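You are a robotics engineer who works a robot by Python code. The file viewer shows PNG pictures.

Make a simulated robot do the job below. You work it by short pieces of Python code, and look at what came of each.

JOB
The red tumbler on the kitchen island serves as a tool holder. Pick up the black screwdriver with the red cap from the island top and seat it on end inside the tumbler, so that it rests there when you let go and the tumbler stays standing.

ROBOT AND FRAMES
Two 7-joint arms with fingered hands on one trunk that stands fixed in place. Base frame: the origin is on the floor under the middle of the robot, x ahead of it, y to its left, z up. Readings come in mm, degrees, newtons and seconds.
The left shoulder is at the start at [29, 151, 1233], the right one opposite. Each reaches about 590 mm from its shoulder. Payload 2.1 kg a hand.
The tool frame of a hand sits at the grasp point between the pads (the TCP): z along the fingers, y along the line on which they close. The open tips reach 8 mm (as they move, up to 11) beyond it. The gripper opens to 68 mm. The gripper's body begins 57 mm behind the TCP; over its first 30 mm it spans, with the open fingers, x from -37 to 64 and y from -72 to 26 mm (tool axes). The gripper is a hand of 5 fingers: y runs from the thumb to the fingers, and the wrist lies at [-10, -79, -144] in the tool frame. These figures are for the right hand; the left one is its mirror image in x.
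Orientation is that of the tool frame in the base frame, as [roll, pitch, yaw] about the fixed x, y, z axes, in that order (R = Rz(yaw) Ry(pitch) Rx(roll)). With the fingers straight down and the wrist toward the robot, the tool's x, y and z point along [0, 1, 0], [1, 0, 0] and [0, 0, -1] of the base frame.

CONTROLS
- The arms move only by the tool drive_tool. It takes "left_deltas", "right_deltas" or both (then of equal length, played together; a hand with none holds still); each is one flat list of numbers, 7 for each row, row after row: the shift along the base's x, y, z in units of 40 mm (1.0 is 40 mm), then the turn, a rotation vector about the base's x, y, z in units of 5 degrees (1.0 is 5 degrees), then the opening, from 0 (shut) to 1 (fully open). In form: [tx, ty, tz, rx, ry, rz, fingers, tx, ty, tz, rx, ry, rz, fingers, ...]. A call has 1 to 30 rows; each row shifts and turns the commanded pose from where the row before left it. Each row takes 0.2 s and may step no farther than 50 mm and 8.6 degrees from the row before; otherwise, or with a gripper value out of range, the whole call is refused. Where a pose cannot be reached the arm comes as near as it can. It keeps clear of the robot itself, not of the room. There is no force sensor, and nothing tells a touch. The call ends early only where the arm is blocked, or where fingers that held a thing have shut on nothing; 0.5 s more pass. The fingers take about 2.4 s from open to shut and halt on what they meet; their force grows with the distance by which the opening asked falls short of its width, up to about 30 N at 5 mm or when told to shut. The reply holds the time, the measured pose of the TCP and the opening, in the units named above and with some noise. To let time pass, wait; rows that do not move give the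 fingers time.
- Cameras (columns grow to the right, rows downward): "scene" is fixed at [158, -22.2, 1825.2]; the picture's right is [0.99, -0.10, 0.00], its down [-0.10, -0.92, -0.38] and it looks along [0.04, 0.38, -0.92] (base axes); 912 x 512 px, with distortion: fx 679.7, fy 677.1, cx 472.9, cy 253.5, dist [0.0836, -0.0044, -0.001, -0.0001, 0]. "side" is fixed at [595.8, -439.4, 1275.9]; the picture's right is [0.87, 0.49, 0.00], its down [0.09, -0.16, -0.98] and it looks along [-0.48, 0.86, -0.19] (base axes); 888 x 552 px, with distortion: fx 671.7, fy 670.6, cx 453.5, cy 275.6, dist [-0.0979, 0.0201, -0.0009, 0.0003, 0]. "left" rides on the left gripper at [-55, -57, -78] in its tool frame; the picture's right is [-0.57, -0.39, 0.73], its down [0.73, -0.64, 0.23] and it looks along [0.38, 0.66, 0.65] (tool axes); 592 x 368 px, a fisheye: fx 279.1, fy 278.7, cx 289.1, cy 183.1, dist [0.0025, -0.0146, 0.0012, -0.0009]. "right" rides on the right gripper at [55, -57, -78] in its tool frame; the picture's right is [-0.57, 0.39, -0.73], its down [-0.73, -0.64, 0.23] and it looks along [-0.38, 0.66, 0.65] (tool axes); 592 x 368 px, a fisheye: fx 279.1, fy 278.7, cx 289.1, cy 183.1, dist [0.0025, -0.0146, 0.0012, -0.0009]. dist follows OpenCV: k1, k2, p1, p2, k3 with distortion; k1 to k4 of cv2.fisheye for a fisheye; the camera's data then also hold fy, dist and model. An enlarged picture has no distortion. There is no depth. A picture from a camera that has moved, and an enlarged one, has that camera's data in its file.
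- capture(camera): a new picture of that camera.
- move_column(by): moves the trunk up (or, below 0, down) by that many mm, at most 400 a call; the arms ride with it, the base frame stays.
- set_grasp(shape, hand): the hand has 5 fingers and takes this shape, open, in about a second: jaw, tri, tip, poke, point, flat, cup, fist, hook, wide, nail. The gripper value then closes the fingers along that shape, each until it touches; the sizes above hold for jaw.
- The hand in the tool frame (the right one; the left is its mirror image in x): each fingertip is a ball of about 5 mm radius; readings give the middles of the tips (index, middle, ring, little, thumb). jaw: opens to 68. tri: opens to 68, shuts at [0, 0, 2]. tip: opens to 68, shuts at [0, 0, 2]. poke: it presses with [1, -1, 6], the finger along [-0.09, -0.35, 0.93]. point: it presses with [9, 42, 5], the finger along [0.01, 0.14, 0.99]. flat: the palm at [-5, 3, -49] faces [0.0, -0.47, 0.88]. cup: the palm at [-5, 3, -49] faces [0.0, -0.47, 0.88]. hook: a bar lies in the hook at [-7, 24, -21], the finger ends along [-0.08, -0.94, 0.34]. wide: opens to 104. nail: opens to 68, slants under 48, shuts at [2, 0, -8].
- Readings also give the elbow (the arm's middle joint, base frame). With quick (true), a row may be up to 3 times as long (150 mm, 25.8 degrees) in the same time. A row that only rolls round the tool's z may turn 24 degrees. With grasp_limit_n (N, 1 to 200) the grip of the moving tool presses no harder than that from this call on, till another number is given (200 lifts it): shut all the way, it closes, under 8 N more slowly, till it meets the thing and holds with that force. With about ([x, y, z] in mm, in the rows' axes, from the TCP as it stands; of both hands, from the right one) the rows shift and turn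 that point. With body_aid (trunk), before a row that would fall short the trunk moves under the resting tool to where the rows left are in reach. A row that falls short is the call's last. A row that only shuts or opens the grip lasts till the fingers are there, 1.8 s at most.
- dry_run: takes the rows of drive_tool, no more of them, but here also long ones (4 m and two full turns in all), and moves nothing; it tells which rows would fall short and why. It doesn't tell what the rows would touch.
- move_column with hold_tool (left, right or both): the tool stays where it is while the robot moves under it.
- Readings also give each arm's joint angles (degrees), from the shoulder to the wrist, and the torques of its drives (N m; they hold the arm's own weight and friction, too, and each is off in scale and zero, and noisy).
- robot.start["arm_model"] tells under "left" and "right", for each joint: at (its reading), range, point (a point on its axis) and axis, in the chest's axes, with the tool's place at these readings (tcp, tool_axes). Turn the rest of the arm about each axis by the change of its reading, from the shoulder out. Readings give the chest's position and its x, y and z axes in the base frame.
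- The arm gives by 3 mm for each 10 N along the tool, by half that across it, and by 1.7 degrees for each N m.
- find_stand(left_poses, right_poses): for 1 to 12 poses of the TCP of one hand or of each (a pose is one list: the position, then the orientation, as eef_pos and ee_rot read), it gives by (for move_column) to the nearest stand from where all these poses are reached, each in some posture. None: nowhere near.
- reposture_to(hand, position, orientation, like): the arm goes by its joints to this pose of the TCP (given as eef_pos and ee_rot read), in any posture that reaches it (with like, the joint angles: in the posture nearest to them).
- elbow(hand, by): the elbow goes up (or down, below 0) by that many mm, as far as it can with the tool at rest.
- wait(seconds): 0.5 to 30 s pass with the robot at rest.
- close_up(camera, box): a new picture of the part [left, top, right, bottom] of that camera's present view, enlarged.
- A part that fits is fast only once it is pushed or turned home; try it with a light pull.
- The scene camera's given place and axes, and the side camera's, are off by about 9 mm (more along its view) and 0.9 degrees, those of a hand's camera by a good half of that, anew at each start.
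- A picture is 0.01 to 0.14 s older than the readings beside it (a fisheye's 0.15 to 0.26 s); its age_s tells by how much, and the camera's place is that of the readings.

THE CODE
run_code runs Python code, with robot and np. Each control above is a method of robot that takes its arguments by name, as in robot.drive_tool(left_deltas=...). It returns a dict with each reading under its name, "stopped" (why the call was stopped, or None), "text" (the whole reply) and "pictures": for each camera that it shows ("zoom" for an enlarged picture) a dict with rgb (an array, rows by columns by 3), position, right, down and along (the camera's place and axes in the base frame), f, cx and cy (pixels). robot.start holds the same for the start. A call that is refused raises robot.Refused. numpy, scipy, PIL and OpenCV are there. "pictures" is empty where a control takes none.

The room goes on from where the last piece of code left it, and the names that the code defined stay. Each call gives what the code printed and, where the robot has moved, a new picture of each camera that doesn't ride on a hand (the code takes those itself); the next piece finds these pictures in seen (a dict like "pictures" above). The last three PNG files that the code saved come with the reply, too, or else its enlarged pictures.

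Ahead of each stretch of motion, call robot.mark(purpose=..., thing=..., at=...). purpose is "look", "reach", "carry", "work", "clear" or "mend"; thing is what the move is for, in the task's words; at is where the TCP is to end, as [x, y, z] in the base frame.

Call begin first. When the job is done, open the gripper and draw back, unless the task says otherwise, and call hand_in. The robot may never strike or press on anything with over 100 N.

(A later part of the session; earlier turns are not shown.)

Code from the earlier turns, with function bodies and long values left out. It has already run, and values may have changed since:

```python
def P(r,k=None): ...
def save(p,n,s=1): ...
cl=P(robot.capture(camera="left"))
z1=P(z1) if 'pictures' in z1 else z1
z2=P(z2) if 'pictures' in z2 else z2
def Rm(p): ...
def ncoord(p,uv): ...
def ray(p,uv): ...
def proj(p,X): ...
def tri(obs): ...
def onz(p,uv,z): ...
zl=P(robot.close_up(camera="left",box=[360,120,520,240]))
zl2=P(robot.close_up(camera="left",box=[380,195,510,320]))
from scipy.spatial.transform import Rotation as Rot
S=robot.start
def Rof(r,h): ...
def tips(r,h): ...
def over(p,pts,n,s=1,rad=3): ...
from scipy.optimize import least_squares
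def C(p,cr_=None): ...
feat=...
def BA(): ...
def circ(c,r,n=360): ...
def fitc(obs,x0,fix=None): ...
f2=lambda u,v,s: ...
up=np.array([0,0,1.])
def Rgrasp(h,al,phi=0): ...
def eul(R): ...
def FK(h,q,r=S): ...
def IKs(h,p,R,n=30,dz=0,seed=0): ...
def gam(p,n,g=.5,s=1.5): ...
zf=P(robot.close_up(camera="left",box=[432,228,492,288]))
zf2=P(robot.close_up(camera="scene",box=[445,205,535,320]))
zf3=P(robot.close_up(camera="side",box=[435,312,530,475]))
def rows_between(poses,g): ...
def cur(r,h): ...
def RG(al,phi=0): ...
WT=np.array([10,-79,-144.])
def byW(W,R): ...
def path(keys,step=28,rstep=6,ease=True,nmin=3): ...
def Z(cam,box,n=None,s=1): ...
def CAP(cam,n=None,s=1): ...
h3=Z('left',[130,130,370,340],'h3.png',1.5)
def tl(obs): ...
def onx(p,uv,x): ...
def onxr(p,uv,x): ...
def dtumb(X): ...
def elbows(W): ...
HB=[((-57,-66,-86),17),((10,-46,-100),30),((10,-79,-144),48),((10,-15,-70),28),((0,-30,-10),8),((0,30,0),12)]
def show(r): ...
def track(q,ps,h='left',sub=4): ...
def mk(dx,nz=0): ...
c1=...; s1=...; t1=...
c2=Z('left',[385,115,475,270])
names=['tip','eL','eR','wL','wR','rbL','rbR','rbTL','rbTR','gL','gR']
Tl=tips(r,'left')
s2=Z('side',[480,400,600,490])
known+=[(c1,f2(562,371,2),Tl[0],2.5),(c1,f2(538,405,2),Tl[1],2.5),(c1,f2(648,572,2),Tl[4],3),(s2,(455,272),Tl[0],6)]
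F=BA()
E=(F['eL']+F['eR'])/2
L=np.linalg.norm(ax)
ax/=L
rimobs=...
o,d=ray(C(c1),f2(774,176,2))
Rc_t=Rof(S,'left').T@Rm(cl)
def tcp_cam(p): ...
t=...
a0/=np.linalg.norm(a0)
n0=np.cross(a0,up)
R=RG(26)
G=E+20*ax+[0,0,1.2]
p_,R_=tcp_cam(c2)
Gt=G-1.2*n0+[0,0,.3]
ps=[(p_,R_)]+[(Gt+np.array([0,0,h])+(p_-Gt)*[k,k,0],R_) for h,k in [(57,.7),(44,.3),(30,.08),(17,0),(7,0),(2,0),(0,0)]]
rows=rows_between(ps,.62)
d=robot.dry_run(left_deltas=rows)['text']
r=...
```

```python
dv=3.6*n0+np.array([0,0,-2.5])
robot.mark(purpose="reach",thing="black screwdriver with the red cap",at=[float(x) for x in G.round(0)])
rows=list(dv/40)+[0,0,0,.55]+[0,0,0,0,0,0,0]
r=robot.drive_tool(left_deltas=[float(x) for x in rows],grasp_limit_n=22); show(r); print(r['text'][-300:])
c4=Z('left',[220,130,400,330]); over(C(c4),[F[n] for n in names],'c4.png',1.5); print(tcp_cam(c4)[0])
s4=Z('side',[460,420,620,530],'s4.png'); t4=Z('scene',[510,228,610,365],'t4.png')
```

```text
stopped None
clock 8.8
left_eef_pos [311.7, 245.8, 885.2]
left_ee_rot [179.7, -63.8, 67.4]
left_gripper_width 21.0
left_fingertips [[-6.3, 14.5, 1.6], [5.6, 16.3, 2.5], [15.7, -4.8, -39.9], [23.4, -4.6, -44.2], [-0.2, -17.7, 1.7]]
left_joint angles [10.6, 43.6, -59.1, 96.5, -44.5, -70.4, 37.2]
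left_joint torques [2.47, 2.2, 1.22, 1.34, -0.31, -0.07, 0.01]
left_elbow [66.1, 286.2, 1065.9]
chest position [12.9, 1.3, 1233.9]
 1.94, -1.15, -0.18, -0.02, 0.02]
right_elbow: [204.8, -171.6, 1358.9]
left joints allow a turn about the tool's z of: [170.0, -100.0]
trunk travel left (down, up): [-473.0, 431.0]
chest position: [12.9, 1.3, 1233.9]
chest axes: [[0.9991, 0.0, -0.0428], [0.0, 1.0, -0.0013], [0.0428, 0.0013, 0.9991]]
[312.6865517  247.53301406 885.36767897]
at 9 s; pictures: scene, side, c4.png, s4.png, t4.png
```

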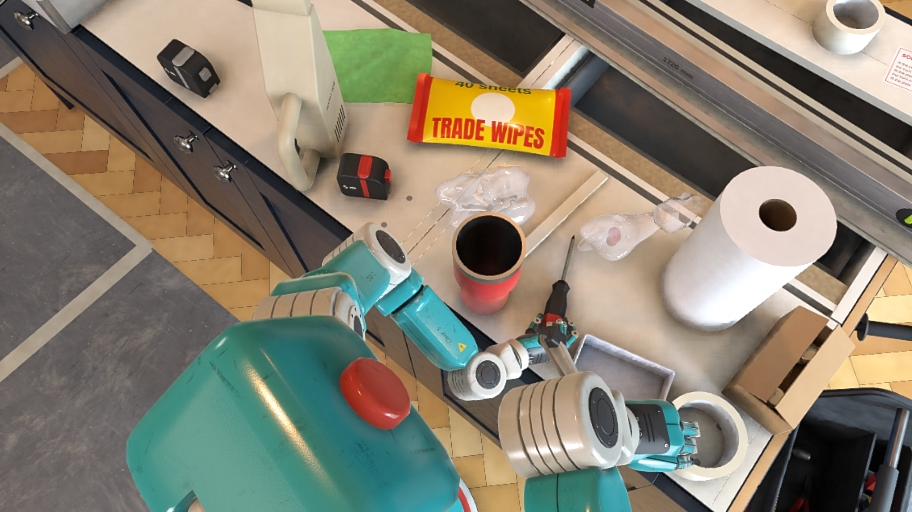

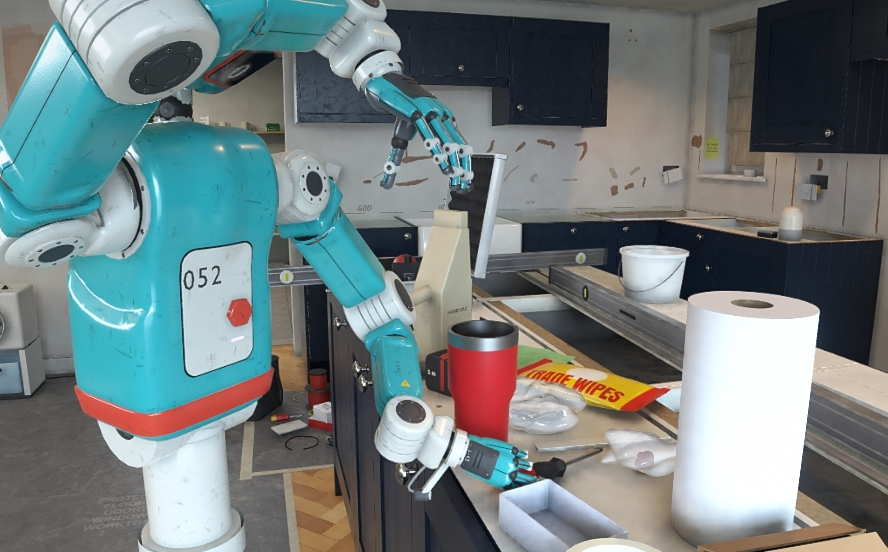

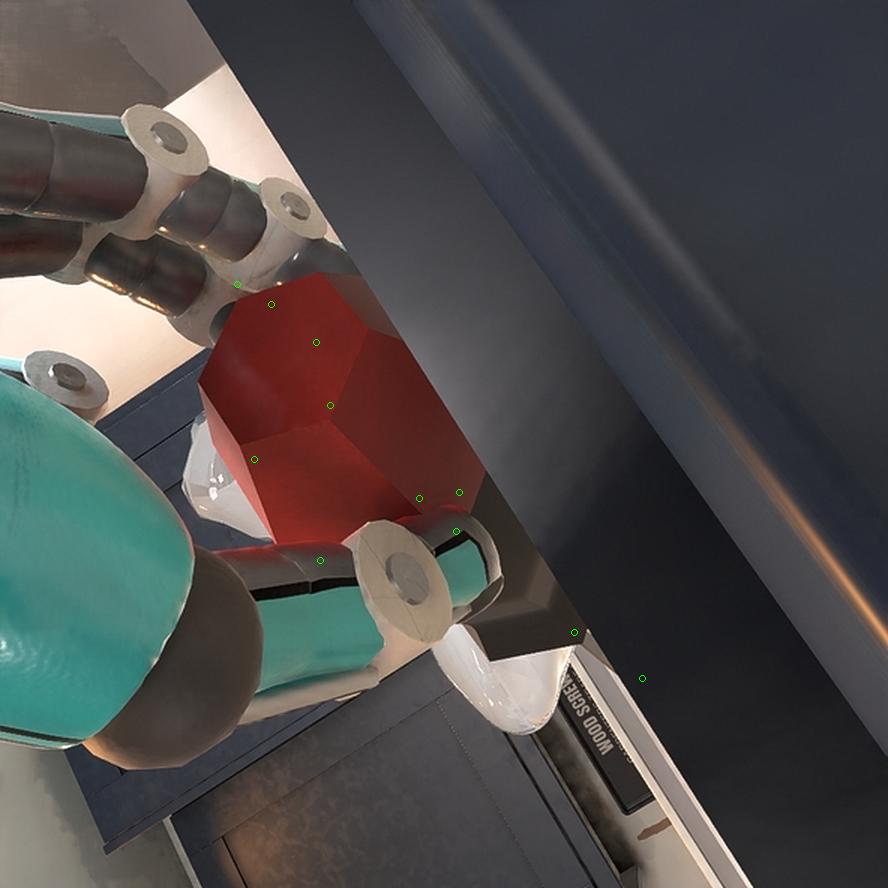

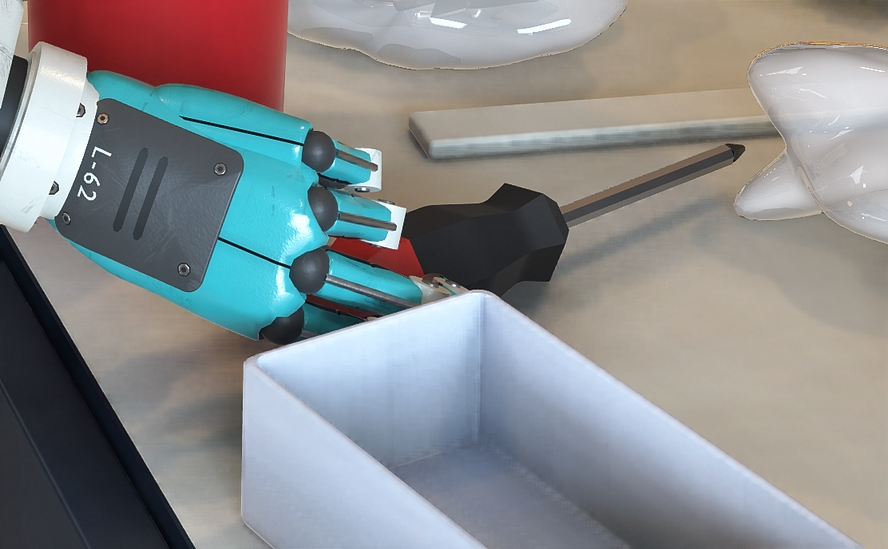

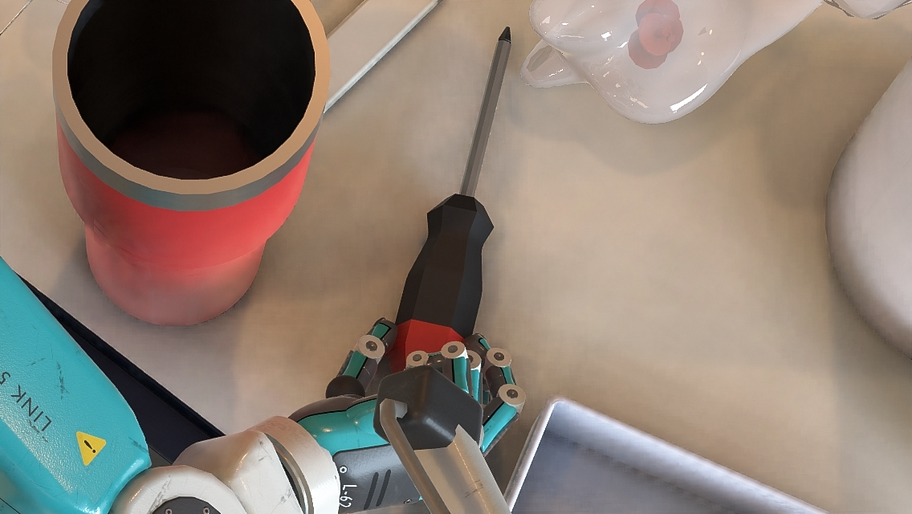

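```python
TC=np.array([220.8,305.3,1048.8])
p_,R_=tcp_cam(c4)
tip_g=tri([(C(s4),(745,148)),(C(t4),(507,27))]); print(tip_g, R_.T@(tip_g[0]-p_))
robot.mark(purpose="carry",thing="black screwdriver with the red cap",at=[216.,292.,1016.])
ps=[(p_+np.array([0,0,h])+k*n0,R_) for h,k in [(0,0),(5,0),(15,0),(30,0),(48,2),(60,5)]]
rows=rows_between(ps,0)
d=robot.dry_run(left_deltas=rows)['text']; print(d)
if d.startswith('every row'):
    r=robot.drive_tool(left_deltas=rows); show(r)
    c5=Z('left',[220,130,400,330],'c5.png',1.5); print(tcp_cam(c5)[0])
    s5=Z('side',[460,380,620,490],'s5.png'); t5=Z('scene',[510,205,620,355],'t5.png')
```

```text
(array([366. , 379.9, 881.4]), [0.5, 0.5]) [ 59.1486828   -2.62714156 129.898486  ]
every row is in reach
left fingertips at the last pose, as now bent (base frame): [[331.0, 237.0, 939.0], [334.0, 242.0, 950.0], [301.0, 219.0, 977.0], [301.0, 219.0, 986.0], [301.0, 253.0, 945.0]]
stopped None
clock 10.4
left_eef_pos [315.9, 244.5, 944.1]
left_ee_rot [179.5, -63.8, 67.4]
left_gripper_width 19.4
left_fingertips [[-4.4, 14.7, 1.6], [3.3, 15.1, 2.0], [16.3, -3.0, -43.3], [24.7, -4.5, -45.9], [2.0, -18.3, 2.0]]
left_joint angles [11.3, 50.6, -54.9, 114.6, -36.1, -77.7, 26.2]
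left_joint torques [2.62, 2.26, 1.57, 1.16, -0.52, -0.07, 0.01]
left_elbow [68.0, 306.4, 1080.7]
chest position [13.1, 1.4, 1233.9]
[316.40433115 245.32408843 943.63970103]
at 10 s; pictures: scene, side, c5.png, s5.png, t5.png
```

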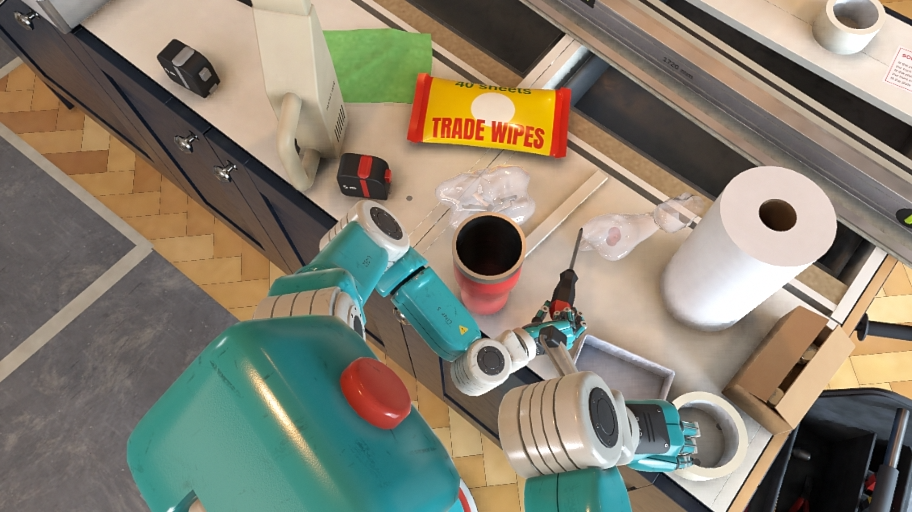

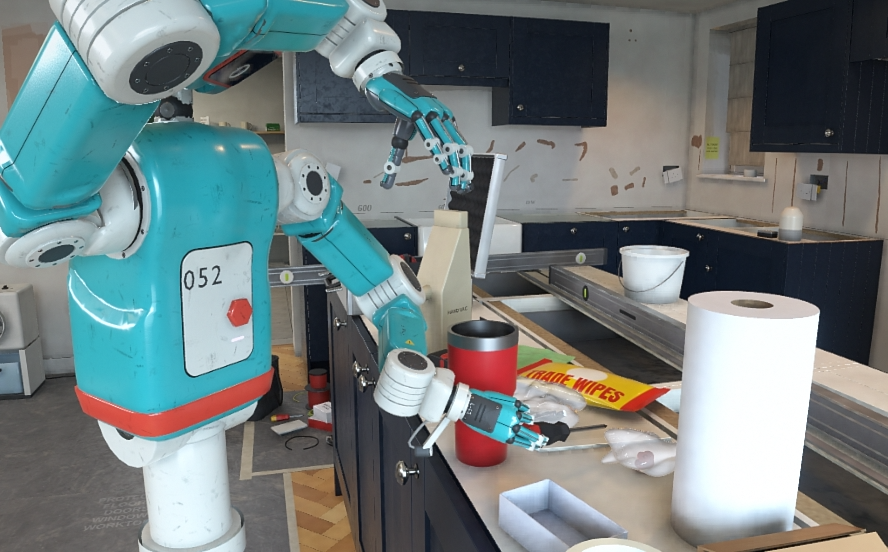

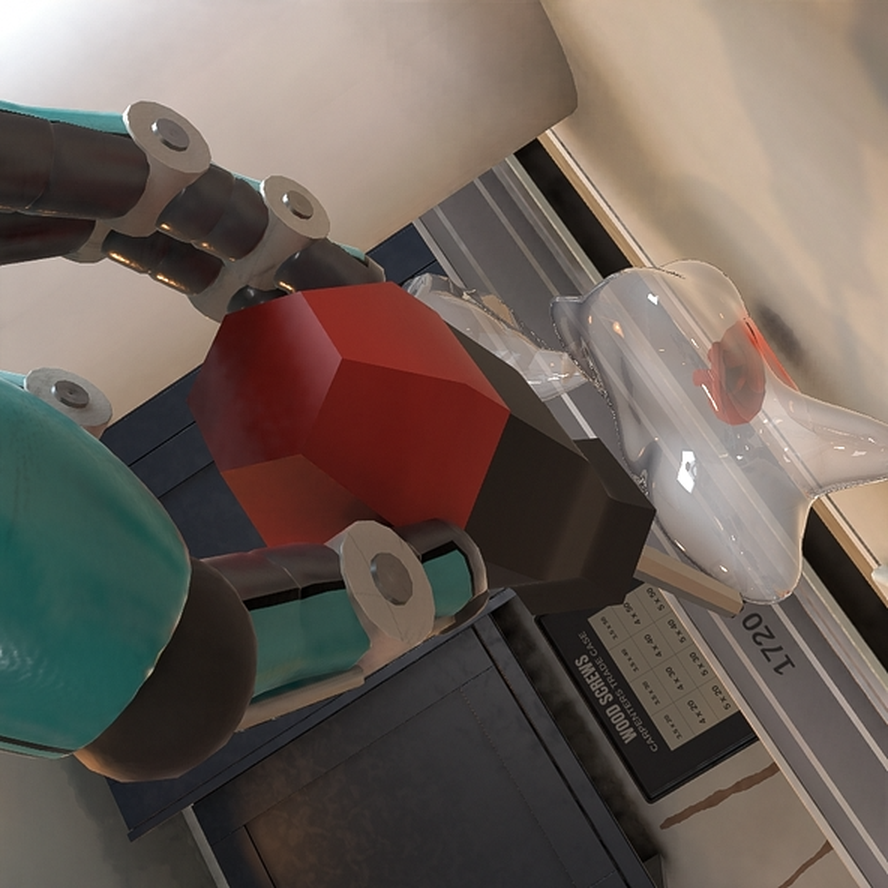

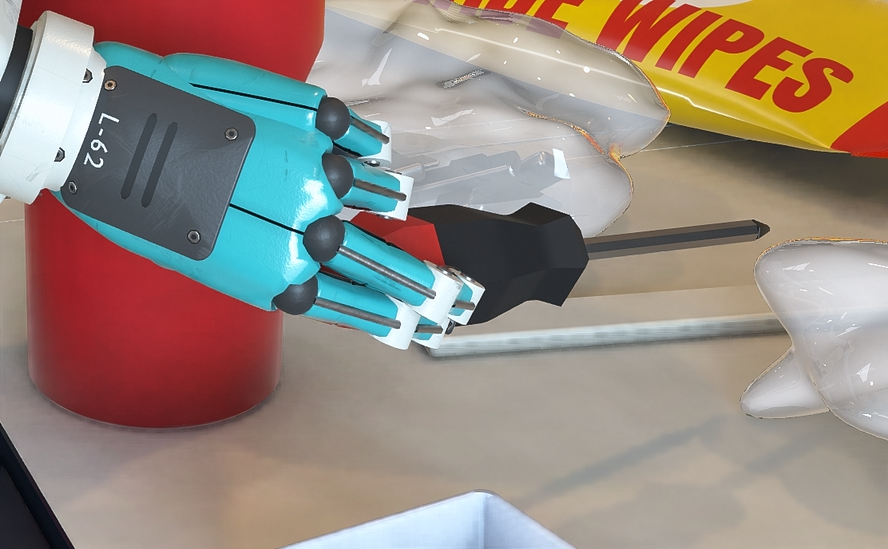

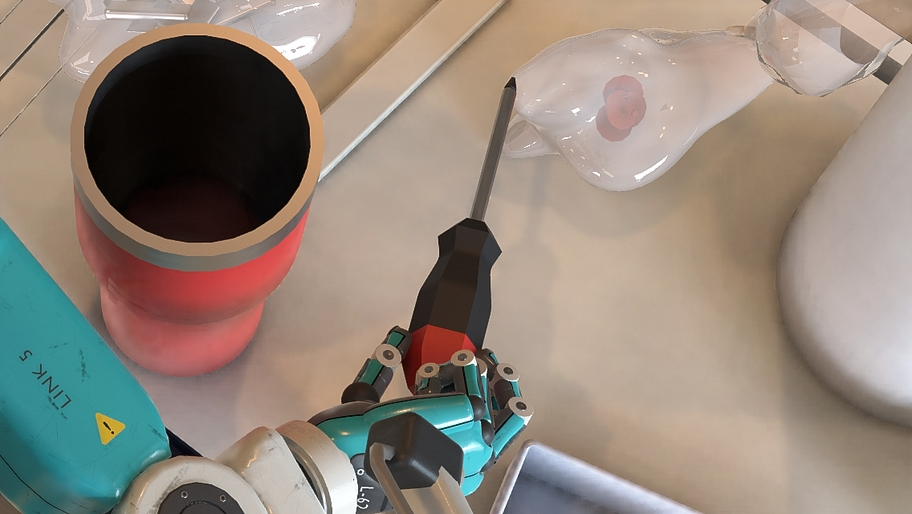

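```python
def sv(s,rad,k): 
    t=np.radians(60*k); return np.array([rad*np.cos(t),rad*np.sin(t),s])
RING={'e':(0,9.2),'w':(12.5,15.1),'rb':(22.8,15.0),'g':(72.6,13.4),'tip':(160.7,0),'neck':(82.3,0)}
def spose(x): return Rot.from_rotvec(x[3:]).as_matrix(),x[:3]
def fit_sd(obs,p_,R_,x0):
    def res(x):
        Rs,ts=spose(x); o=[]
        for p,uv,n,k,sg in obs:
            X=p_+R_@(ts+Rs@sv(*RING[n],k)); o+=list((proj(C(p),X)[0]-uv)/sg)
        return o
    o=least_squares(res,x0,loss='soft_l1'); Rs,ts=spose(o.x)
    print('cap',ts.round(1),'axis',Rs[:,2].round(3),'tip',(ts+160.7*Rs[:,2]).round(1),'at z=2',(ts+Rs[:,2]*(2-ts[2])/Rs[2,2]).round(1),'v0',Rs[:,0].round(2)); print(o.fun.round(1))
    return o.x
# vertex 0 = thumb-side ridge (-y), 1 = top left (+x), 2 = top right, 3 = finger-side ridge, 4, 5 = bottom
p_,R_=tcp_cam(c5)
x0=np.r_[-3,0,-18,(Rot.from_euler('y',16,degrees=True)*Rot.from_euler('z',-90,degrees=True)).as_rotvec()]
q=lambda u,v:f2(u,v,1.5)
obs=[(c5,q(302,454),'e',0,2),(c5,q(222,471),'e',1,2),(c5,q(187,403),'e',2,2),(c5,q(227,315),'e',3,2),(c5,q(301,291),'e',4,2),(c5,q(342,359),'e',5,2),(c5,q(509,413),'rb',5,2),(c5,q(655,510),'g',5,2),
 (s5,(770,228),'tip',0,3),(t5,(514,77),'tip',0,2),(s5,(583,249),'neck',0,6)]
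xs=fit_sd(obs,p_,R_,x0)
p4,R4=tcp_cam(c4)
xs4=fit_sd([(c4,q(325,421),'e',0,2),(c4,q(241,447),'e',1,2),(c4,q(198,383),'e',2,2),(c4,q(319,272),'e',4,2),(c4,q(369,328),'e',5,2),(s4,(745,148),'tip',0,3),(t4,(507,27),'tip',0,2)],p4,R4,x0)
```

```text
cap [ -4.2  -1.3 -16.6] axis [0.273 0.012 0.962] tip [ 39.7   0.5 138. ] at z=2 [ 1.1 -1.1  2. ] v0 [-0.06 -1.    0.03]
[ 0.1 -0.4 -0.2  0.3  0.  -0.5 -0.4  0.4 -0.1  0.4  0.3 -0.5  0.1 -0.
 -0.1  1.3  0.4  0.9  0.2 -0.4 -1.3  0.6]
cap [ -7.1  -0.9 -16.1] axis [ 0.411 -0.012  0.911] tip [ 59.   -2.7 130.3] at z=2 [ 1.1 -1.1  2. ] v0 [-0.15 -0.99  0.06]
[ 1.4 -0.  -0.5 -0.1 -0.2 -0.1 -0.1 -0.  -0.2  0.3 -0.4  0.4  0.3 -0.6]
at 10 s; pictures: none, as the robot has not moved
```

```python
Rs,ts=spose(xs); tipT=ts+160.7*Rs[:,2]
def Rz(d): return Rot.from_euler('z',d,degrees=True).as_matrix()
def place(dy,ae=11):
    Rp=Rz(dy)@RG(90+ae); u=Rz(dy)@a0; y=Rz(dy)@n0
    p=TC-10*u-5*y; p[2]=876-(Rp@tipT)[2]
    return p,Rp
def carry(dy):
    pf,Rp=place(dy); top=pf+[0,0,TC[2]+22-876]
    keys=[(p_,R_),byW((232,178,1120),RG(42)),byW((258,252,1260),Rz(dy*.4)@RG(72)),(top+np.array([62,-18,2]),Rz(dy*.8)@RG(94)),(top,Rp)]
    return path(keys,step=25,rstep=5.5),pf,Rp
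for dy in (-25,-10,0,15):
    ps,pf,Rp=carry(dy)
    print(dy,len(ps),pf.round(1),robot.dry_run(left_deltas=rows_between(ps,0))['text'][:130].split('\n')[0],'|',robot.dry_run(left_deltas=rows_between(ps+[(pf,Rp)],[0]*(len(ps)-1)+[.1]))['text'][:130].split('\n')[0])
ps,pf,Rp=carry(0)
Q=track(r['left_joint angles'],ps+[(pf+[0,0,100],Rp),(pf,Rp)])
for (p,Rr_),qq in zip(ps[1:]+[(pf+[0,0,100],Rp),(pf,Rp)],Q):
    W=p+Rr_@WT; tp=p+Rr_@tipT
    print(p.round(0),W.round(0),'tip',tp.round(0),'sd',round(dtumb(np.linspace(p,tp,10)).min()),'hand',round(min(dtumb(p+Rr_@np.array(c))[0]-rad for c,rad in HB)),'fore',[round(dtumb(np.linspace(e,W,12)).min()-35) for e in elbows(W)],qq.round(0))
```

```text
-25 20 [ 210.   302.3 1019. ] every row is in reach | every row is in reach
-10 20 [ 211.2  299.6 1019. ] every row is in reach | every row is in reach
0 20 [ 212.3  298.  1019. ] every row is in reach | every row is in reach
15 19 [ 214.5  296.1 1019. ] every row is in reach | every row is in reach
[320. 244. 952.] [ 200.  162. 1028.] tip [376. 373. 922.] sd 70 hand 35 fore [59, 37, 16, 20, 32] [ 12.  51. -54. 117. -32. -78.  25.]
[328. 242. 968.] [ 209.  165. 1051.] tip [383. 370. 930.] sd 78 hand 43 fore [53, 30, 21, 30, 42] [ 15.  53. -51. 120. -25. -78.  22.]
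[338. 241. 990.] [ 222.  169. 1082.] tip [391. 365. 941.] sd 87 hand 48 fore [46, 28, 36, 48, 57] [ 19.  55. -47. 124. -14. -79.  18.]
[ 343.  240. 1011.] [ 231.  176. 1112.] tip [395. 360. 951.] sd 93 hand 55 fore [42, 34, 55, 66, 70] [ 22.  57. -43. 127.  -3. -81.  16.]
[ 344.  240. 1030.] [ 235.  185. 1140.] tip [393. 355. 959.] sd 93 hand 56 fore [40, 46, 75, 83, 84] [ 25.  60. -39. 130.   7. -82.  15.]
[ 344.  241. 1049.] [ 239.  195. 1166.] tip [390. 350. 967.] sd 92 hand 56 fore [38, 58, 95, 100, 100] [ 27.  62. -34. 131.  19. -82.  15.]
[ 344.  244. 1066.] [ 243.  208. 1191.] tip [387. 345. 974.] sd 92 hand 60 fore [35, 69, 114, 117, 117] [ 30.  65. -30. 131.  30. -82.  14.]
[ 344.  247. 1083.] [ 248.  221. 1214.] tip [384. 340. 982.] sd 92 hand 67 fore [30, 79, 133, 136, 136] [ 32.  67. -26. 129.  40. -81.  13.]
[ 344.  250. 1101.] [ 253.  236. 1237.] tip [380. 334. 990.] sd 94 hand 77 fore [26, 87, 152, 155, 155] [ 35.  68. -22. 126.  50. -82.  11.]
[ 344.  253. 1118.] [ 258.  251. 1258.] tip [ 376.  328. 1000.] sd 95 hand 90 fore [26, 94, 164, 175, 175] [ 38.  69. -19. 123.  59. -83.   8.]
[ 341.  257. 1139.] [ 259.  266. 1281.] tip [ 369.  322. 1014.] sd 93 hand 105 fore [32, 100, 176, 198, 198] [ 42.  69. -16. 119.  67. -86.   6.]
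[ 331.  262. 1163.] [ 253.  281. 1307.] tip [ 355.  317. 1033.] sd 83 hand 123 fore [45, 108, 188, 221, 223] [ 46.  71. -13. 116.  76. -89.   6.]
[ 316.  267. 1187.] [ 242.  297. 1331.] tip [ 335.  313. 1052.] sd 69 hand 142 fore [59, 116, 197, 235, 247] [ 48.  73.  -9. 114.  84. -93.   5.]
[ 298.  272. 1205.] [ 228.  312. 1349.] tip [ 314.  310. 1068.] sd 51 hand 159 fore [72, 122, 203, 244, 265] [ 48.  76.  -5. 112.  92. -96.   6.]
[ 279.  278. 1215.] [ 214.  325. 1358.] tip [ 292.  308. 1075.] sd 37 hand 161 fore [78, 126, 205, 248, 271] [ 38.  80.   7. 111.  99. -96.   5.]
[ 261.  284. 1216.] [ 198.  338. 1358.] tip [ 271.  307. 1074.] sd 26 hand 158 fore [77, 126, 206, 248, 270] [  29.   75.   23.  112.   99. -104.    6.]
[ 238.  291. 1215.] [ 178.  350. 1356.] tip [ 246.  308. 1073.] sd 24 hand 155 fore [75, 125, 206, 248, 269] [  25.   69.   34.  113.  100. -113.    7.]
[ 221.  296. 1214.] [ 162.  359. 1354.] tip [ 227.  309. 1072.] sd 23 hand 154 fore [75, 123, 205, 247, 269] [  20.   68.   43.  114.  103. -115.    8.]
[ 212.  298. 1214.] [ 154.  363. 1353.] tip [ 218.  309. 1071.] sd 22 hand 153 fore [74, 123, 204, 247, 269] [  13.   68.   49.  114.  105. -115.    8.]
[ 212.  298. 1119.] [ 154.  363. 1258.] tip [218. 309. 976.] sd 0 hand 58 fore [86, 150, 179, 179, 179] [  -2.   47.   55.  124.   89. -114.   -7.]
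[ 212.  298. 1019.] [ 154.  363. 1158.] tip [218. 309. 876.] sd 0 hand -12 fore [83, 83, 83, 83, 83] [ -12.   30.   50.  121.   73. -104.  -28.]
at 10 s; pictures: scene, side
```

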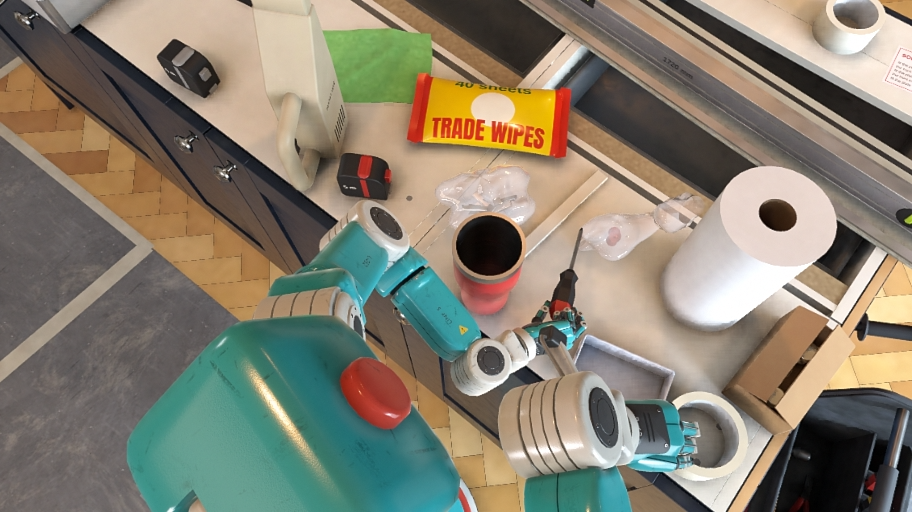

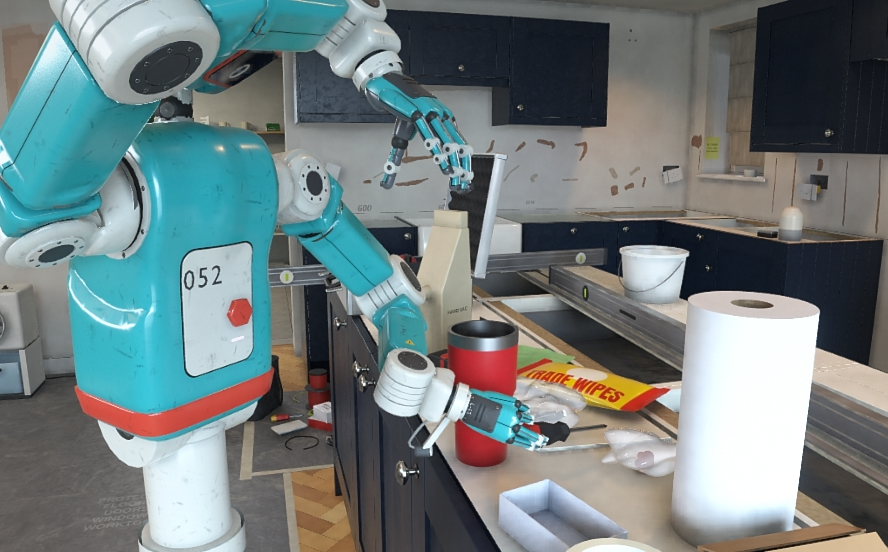

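```python
DY=15
ps,pf,Rp=carry(DY)
rows=rows_between(ps,0)
d=robot.dry_run(left_deltas=rows)['text']; print(d)
if d.startswith('every row'):
    robot.mark(purpose="carry",thing="black screwdriver with the red cap",at=[float(x) for x in pf.round(0)])
    r=robot.drive_tool(left_deltas=rows); show(r); print(ps[-1][0],eul(Rp))
    c6=Z('left',[220,130,400,330],'c6.png',1.5); print(tcp_cam(c6)[0])
    s6=Z('side',[400,160,560,350],'s6.png',1.5); t6=Z('scene',[440,130,560,290],'t6.png',1.5)
```

```text
every row is in reach
left fingertips at the last pose, as now bent (base frame): [[229.0, 287.0, 1215.0], [231.0, 295.0, 1213.0], [216.0, 318.0, 1255.0], [216.0, 327.0, 1256.0], [198.0, 299.0, 1213.0]]
stopped None
clock 15.0
left_eef_pos [217.4, 295.4, 1215.4]
left_ee_rot [179.7, 10.5, 81.7]
left_gripper_width 19.6
left_fingertips [[-5.8, 15.5, 2.3], [4.1, 15.8, 2.5], [16.3, -3.0, -43.3], [24.7, -4.5, -45.9], [-0.4, -17.7, 1.2]]
left_joint angles [11.7, 67.4, 52.5, 121.5, 97.8, -115.7, 20.9]
left_joint torques [2.11, 4.77, 1.19, 0.04, -0.01, 0.26, 0.05]
left_elbow [55.8, 359.8, 1171.9]
chest position [12.8, 2.4, 1234.2]
[ 214.47772511  296.0788916  1213.82596603] [180.0, 11.0, 82.1]
[ 214.89089962  296.48543832 1214.78329027]
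at 15 s; pictures: scene, side, c6.png, s6.png, t6.png
```

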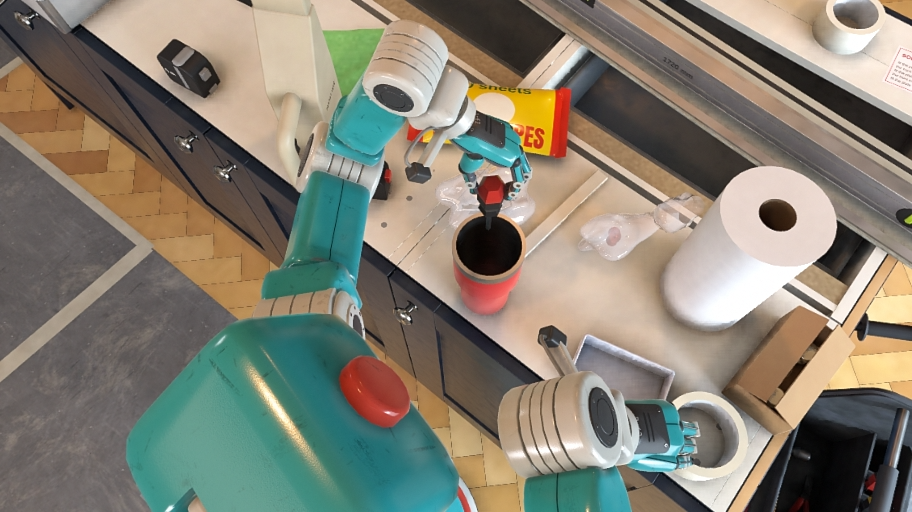

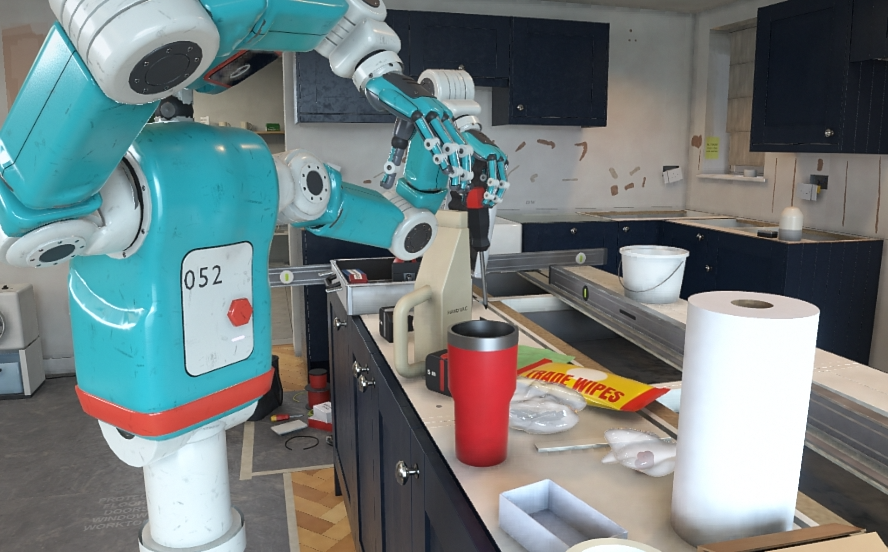

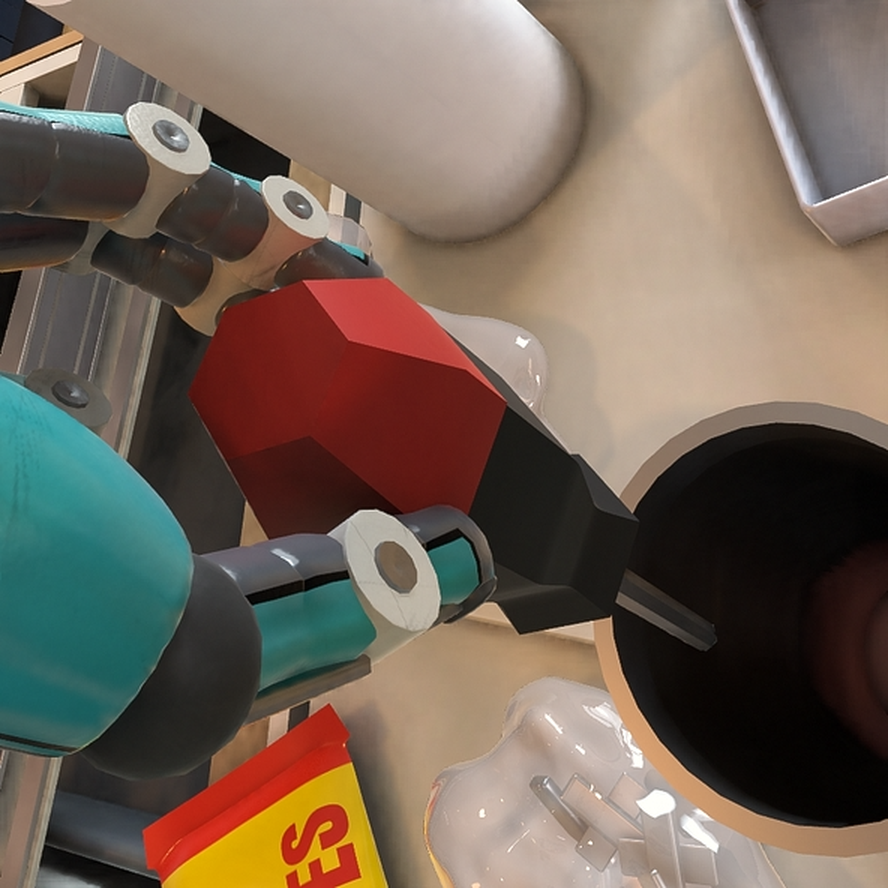

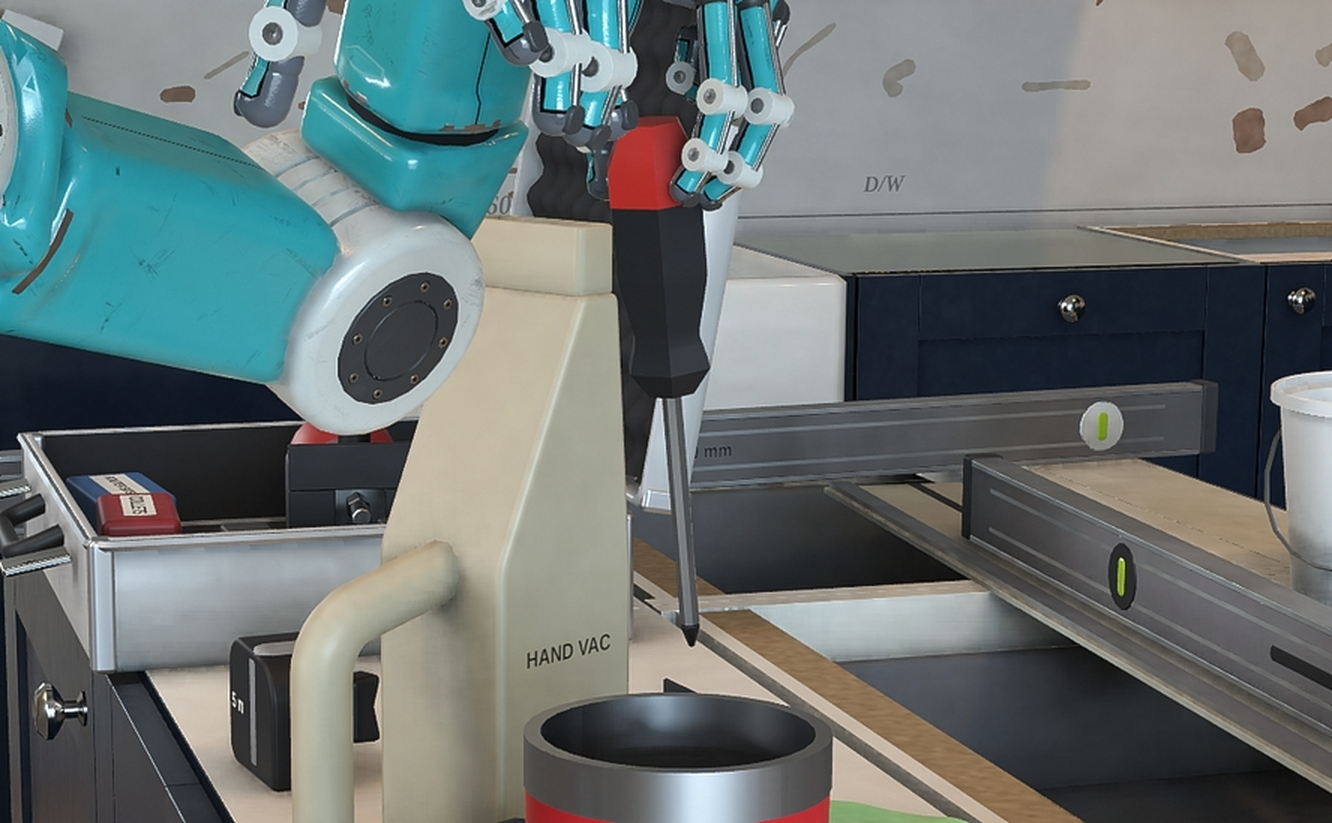

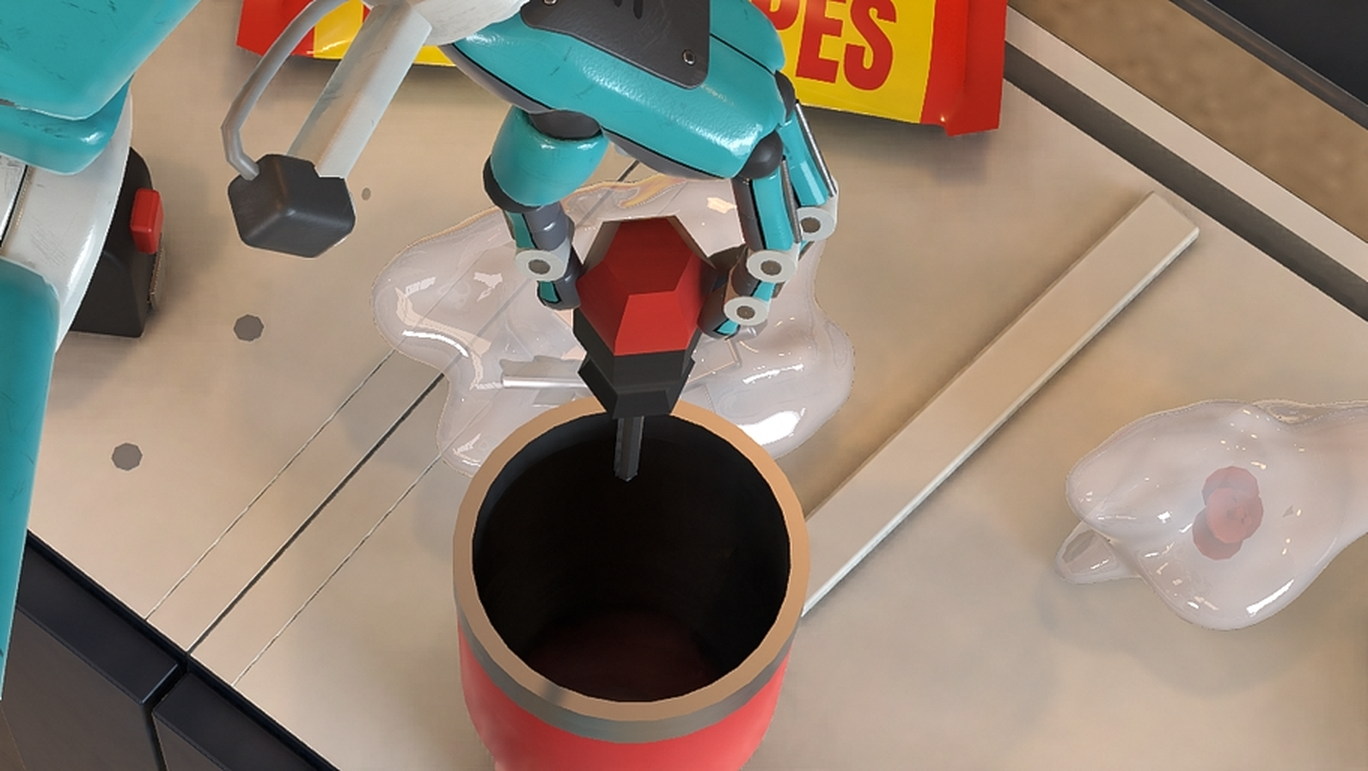

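```python
p_,R_=tcp_cam(c6)
obs=[(c6,q(309,436),'e',0,2),(c6,q(228,460),'e',1,2),(c6,q(190,395),'e',2,2),(c6,q(226,308),'e',3,2),(c6,q(303,280),'e',4,2),(c6,q(348,341),'e',5,2),(c6,q(506,404),'rb',5,2),(c6,q(638,520),'g',5,2),
 (s6,q(692,646),'tip',0,3),(t6,q(625,485),'tip',0,5),(s6,q(670,395),'neck',0,4)]
xs=fit_sd(obs,p_,R_,xs); Rs,ts=spose(xs); tipT=ts+160.7*Rs[:,2]; print('tip',p_+R_@tipT,'axis',R_@Rs[:,2])
print('idx PIP cap',tl([(s6,q(711,97)),(t6,q(771,267)),(c6,q(171,135))]),tl([(s6,q(711,97)),(t6,q(771,267))]))
print('idx DIP cap',tl([(s6,q(693,154)),(t6,q(745,313))]))
print('mid PIP cap',tl([(s6,q(758,105)),(t6,q(811,225))]))
print('thumb IP cap',tl([(c6,q(397,567)),(t6,q(539,267))]))
c7=Z('left',[315,170,470,330]); over(C(c7),np.r_[circ(TC,46.3,24),circ(TC,40.7,24),circ([220.1,304.7,875.1],30.9,16)],'c7.png',1.5)
pf[2]=876-(R_@tipT)[2]; print(pf)
for zz in (pf[2]+35,pf[2]):
    ps=path([(p_,R_),(np.r_[pf[:2],zz],R_)],step=20)
    print(robot.dry_run(left_deltas=rows_between(ps,0))['text'])
Q=track(r['left_joint angles'],ps)
for qq in Q[::2]: print(qq.round(0),FK('left',qq)[2][3].round(0))
```

```text
cap [ -5.   -0.5 -16.3] axis [0.319 0.006 0.948] tip [ 46.3   0.4 136. ] at z=2 [ 1.2 -0.4  2. ] v0 [-0.12 -0.99  0.05]
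[ 0.4 -0.  -0.4 -0.  -0.5 -0.5  0.1  0.2 -0.   0.4  0.2  0.2  0.  -0.1
  0.  -0.5 -0.3  0.2 -0.6 -1.3 -0.1  0.3]
tip [ 218.97938625  316.89498363 1072.66363292] axis [ 0.03086754  0.13850223 -0.98988097]
idx PIP cap (array([-12.1,  26.3, -22.2]), [0.5, 0.8, 0.8]) (array([-13.1,  26.9, -22.6]), [0.1, 0.1])
idx DIP cap (array([-12.6,  22.6,  -6.5]), [0.1, 0.1])
mid PIP cap (array([ -1.6,  35. , -22.2]), [0.1, 0.1])
thumb IP cap (array([ -2.3, -20.2,  -7.3]), [0.5, 0.5])
[ 214.47772511  296.0788916  1018.11965734]
every row is in reach
left fingertips at the last pose, as now bent (base frame): [[229.0, 286.0, 1053.0], [232.0, 297.0, 1051.0], [216.0, 318.0, 1093.0], [216.0, 327.0, 1094.0], [198.0, 297.0, 1052.0]]
every row is in reach
left fingertips at the last pose, as now bent (base frame): [[229.0, 286.0, 1018.0], [232.0, 297.0, 1016.0], [216.0, 318.0, 1058.0], [216.0, 327.0, 1059.0], [198.0, 297.0, 1017.0]]
[   9.   66.   54.  122.   97. -115.   20.] [  53.  359. 1166.]
[   4.   58.   56.  127.   92. -115.   16.] [  46.  347. 1135.]
[  -1.   48.   57.  130.   85. -114.    9.] [  35.  327. 1103.]
[  -6.   39.   56.  132.   77. -110.    1.] [  19.  305. 1077.]
[ -11.   31.   54.  131.   70. -105.   -8.] [   3.  282. 1060.]
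[-14.  26.  51. 129.  65. -99. -15.] [ -10.  264. 1049.]
at 15 s; pictures: scene, side, c7.png
```

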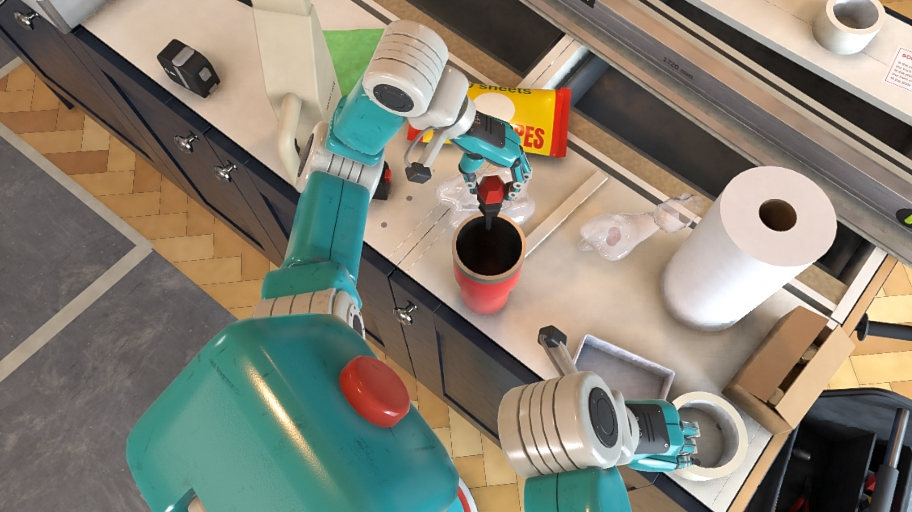

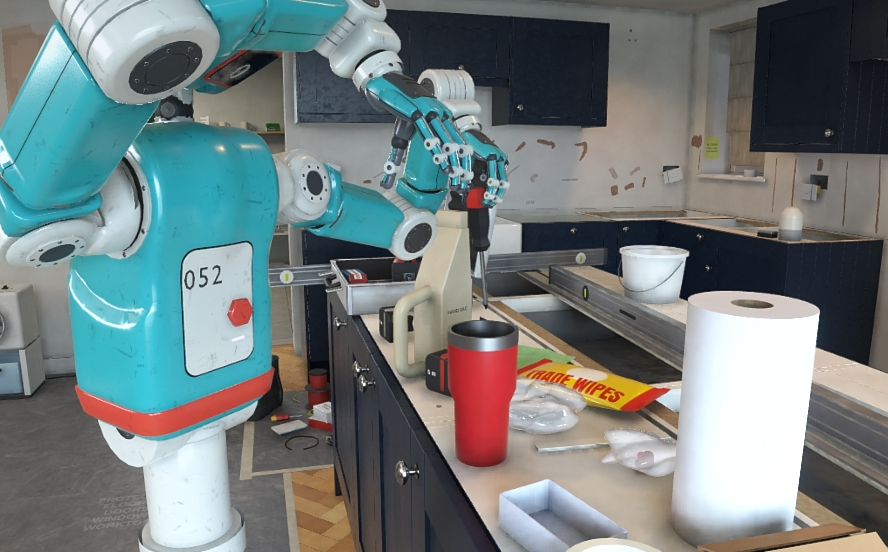

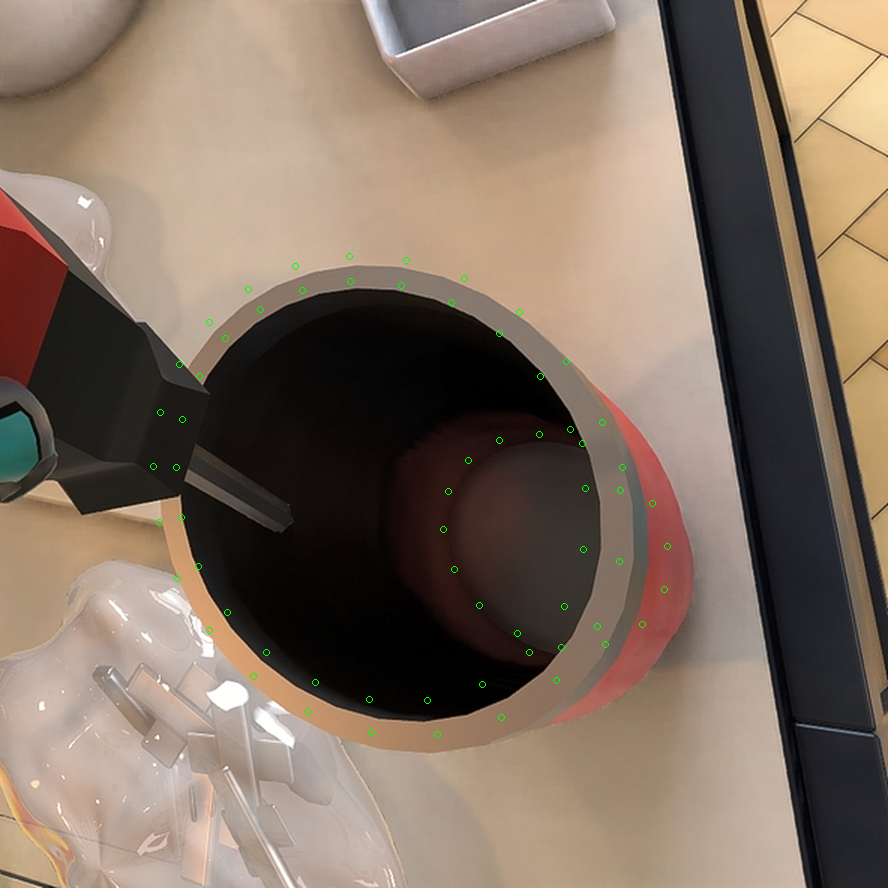

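```python
rimh=fitc([(c7,[q(*u) for u in [(380,265),(520,317),(610,425),(634,530),(552,720),(430,752),(280,709),(161,510),(225,322)]])],[220,305,1049,46.3],fix=lambda x:np.r_[x[:3],46.3]); print(rimh)
Th=rimh[0][:3]
u_=Rz(DY)@a0; y_=Rz(DY)@n0
Rn=Rot.from_rotvec(-y_*np.radians(1.5)).as_matrix()@R_
tgt=Th-11*u_-4.5*y_; tgt[2]=1060
print(tgt,eul(Rn),'tip rel',(tgt+Rn@tipT-Th).round(1))
ps=path([(p_,R_),(np.r_[tgt[:2],1140],Rn),(tgt,Rn)],step=20)
rows=rows_between(ps,0)
d=robot.dry_run(left_deltas=rows)['text']; print(d)
if d.startswith('every row') and np.linalg.norm(Th[:2]-TC[:2])<7:
    robot.mark(purpose="carry",thing="black screwdriver with the red cap",at=[float(round(tgt[0])),float(round(tgt[1])),1018.])
    r=robot.drive_tool(left_deltas=rows); show(r)
    c8=Z('left',[200,70,480,350],'c8.png',1.5); print(tcp_cam(c8)[0])
    s8=Z('side',[420,255,550,365],'s8.png',1.5); t8=Z('scene',[440,190,540,290],'t8.png',1.5)
```

```text
(array([ 217.5,  305.8, 1050.3,   46.3]), array([ 0.9, -0.2, -0.1, -1.6,  2.9, -2.2,  0.5, -0.4,  0.1]))
[ 211.53607729  295.5198431  1060.        ] [179.7, 12.0, 81.6] tip rel [  -2.4    6.4 -132.9]
every row is in reach
left fingertips at the last pose, as now bent (base frame): [[226.0, 285.0, 1060.0], [229.0, 296.0, 1058.0], [212.0, 319.0, 1099.0], [213.0, 327.0, 1101.0], [195.0, 296.0, 1059.0]]
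stopped None
clock 17.5
left_eef_pos [211.2, 294.3, 1060.5]
left_ee_rot [179.6, 12.2, 81.7]
left_gripper_width 19.6
left_fingertips [[-5.8, 15.5, 2.3], [4.4, 13.9, 1.9], [16.3, -3.0, -43.3], [24.7, -4.5, -45.9], [-1.0, -18.2, 1.6]]
left_joint angles [-24.5, 38.3, 55.8, 130.6, 78.2, -92.4, -4.0]
left_joint torques [0.24, 3.59, 1.52, 1.16, 0.08, 0.22, 0.06]
left_elbow [-31.0, 299.0, 1085.9]
chest position [12.3, 2.1, 1234.5]
[ 210.33867342  295.44702271 1060.6248036 ]
at 18 s; pictures: scene, side, c8.png, s8.png, t8.png
```

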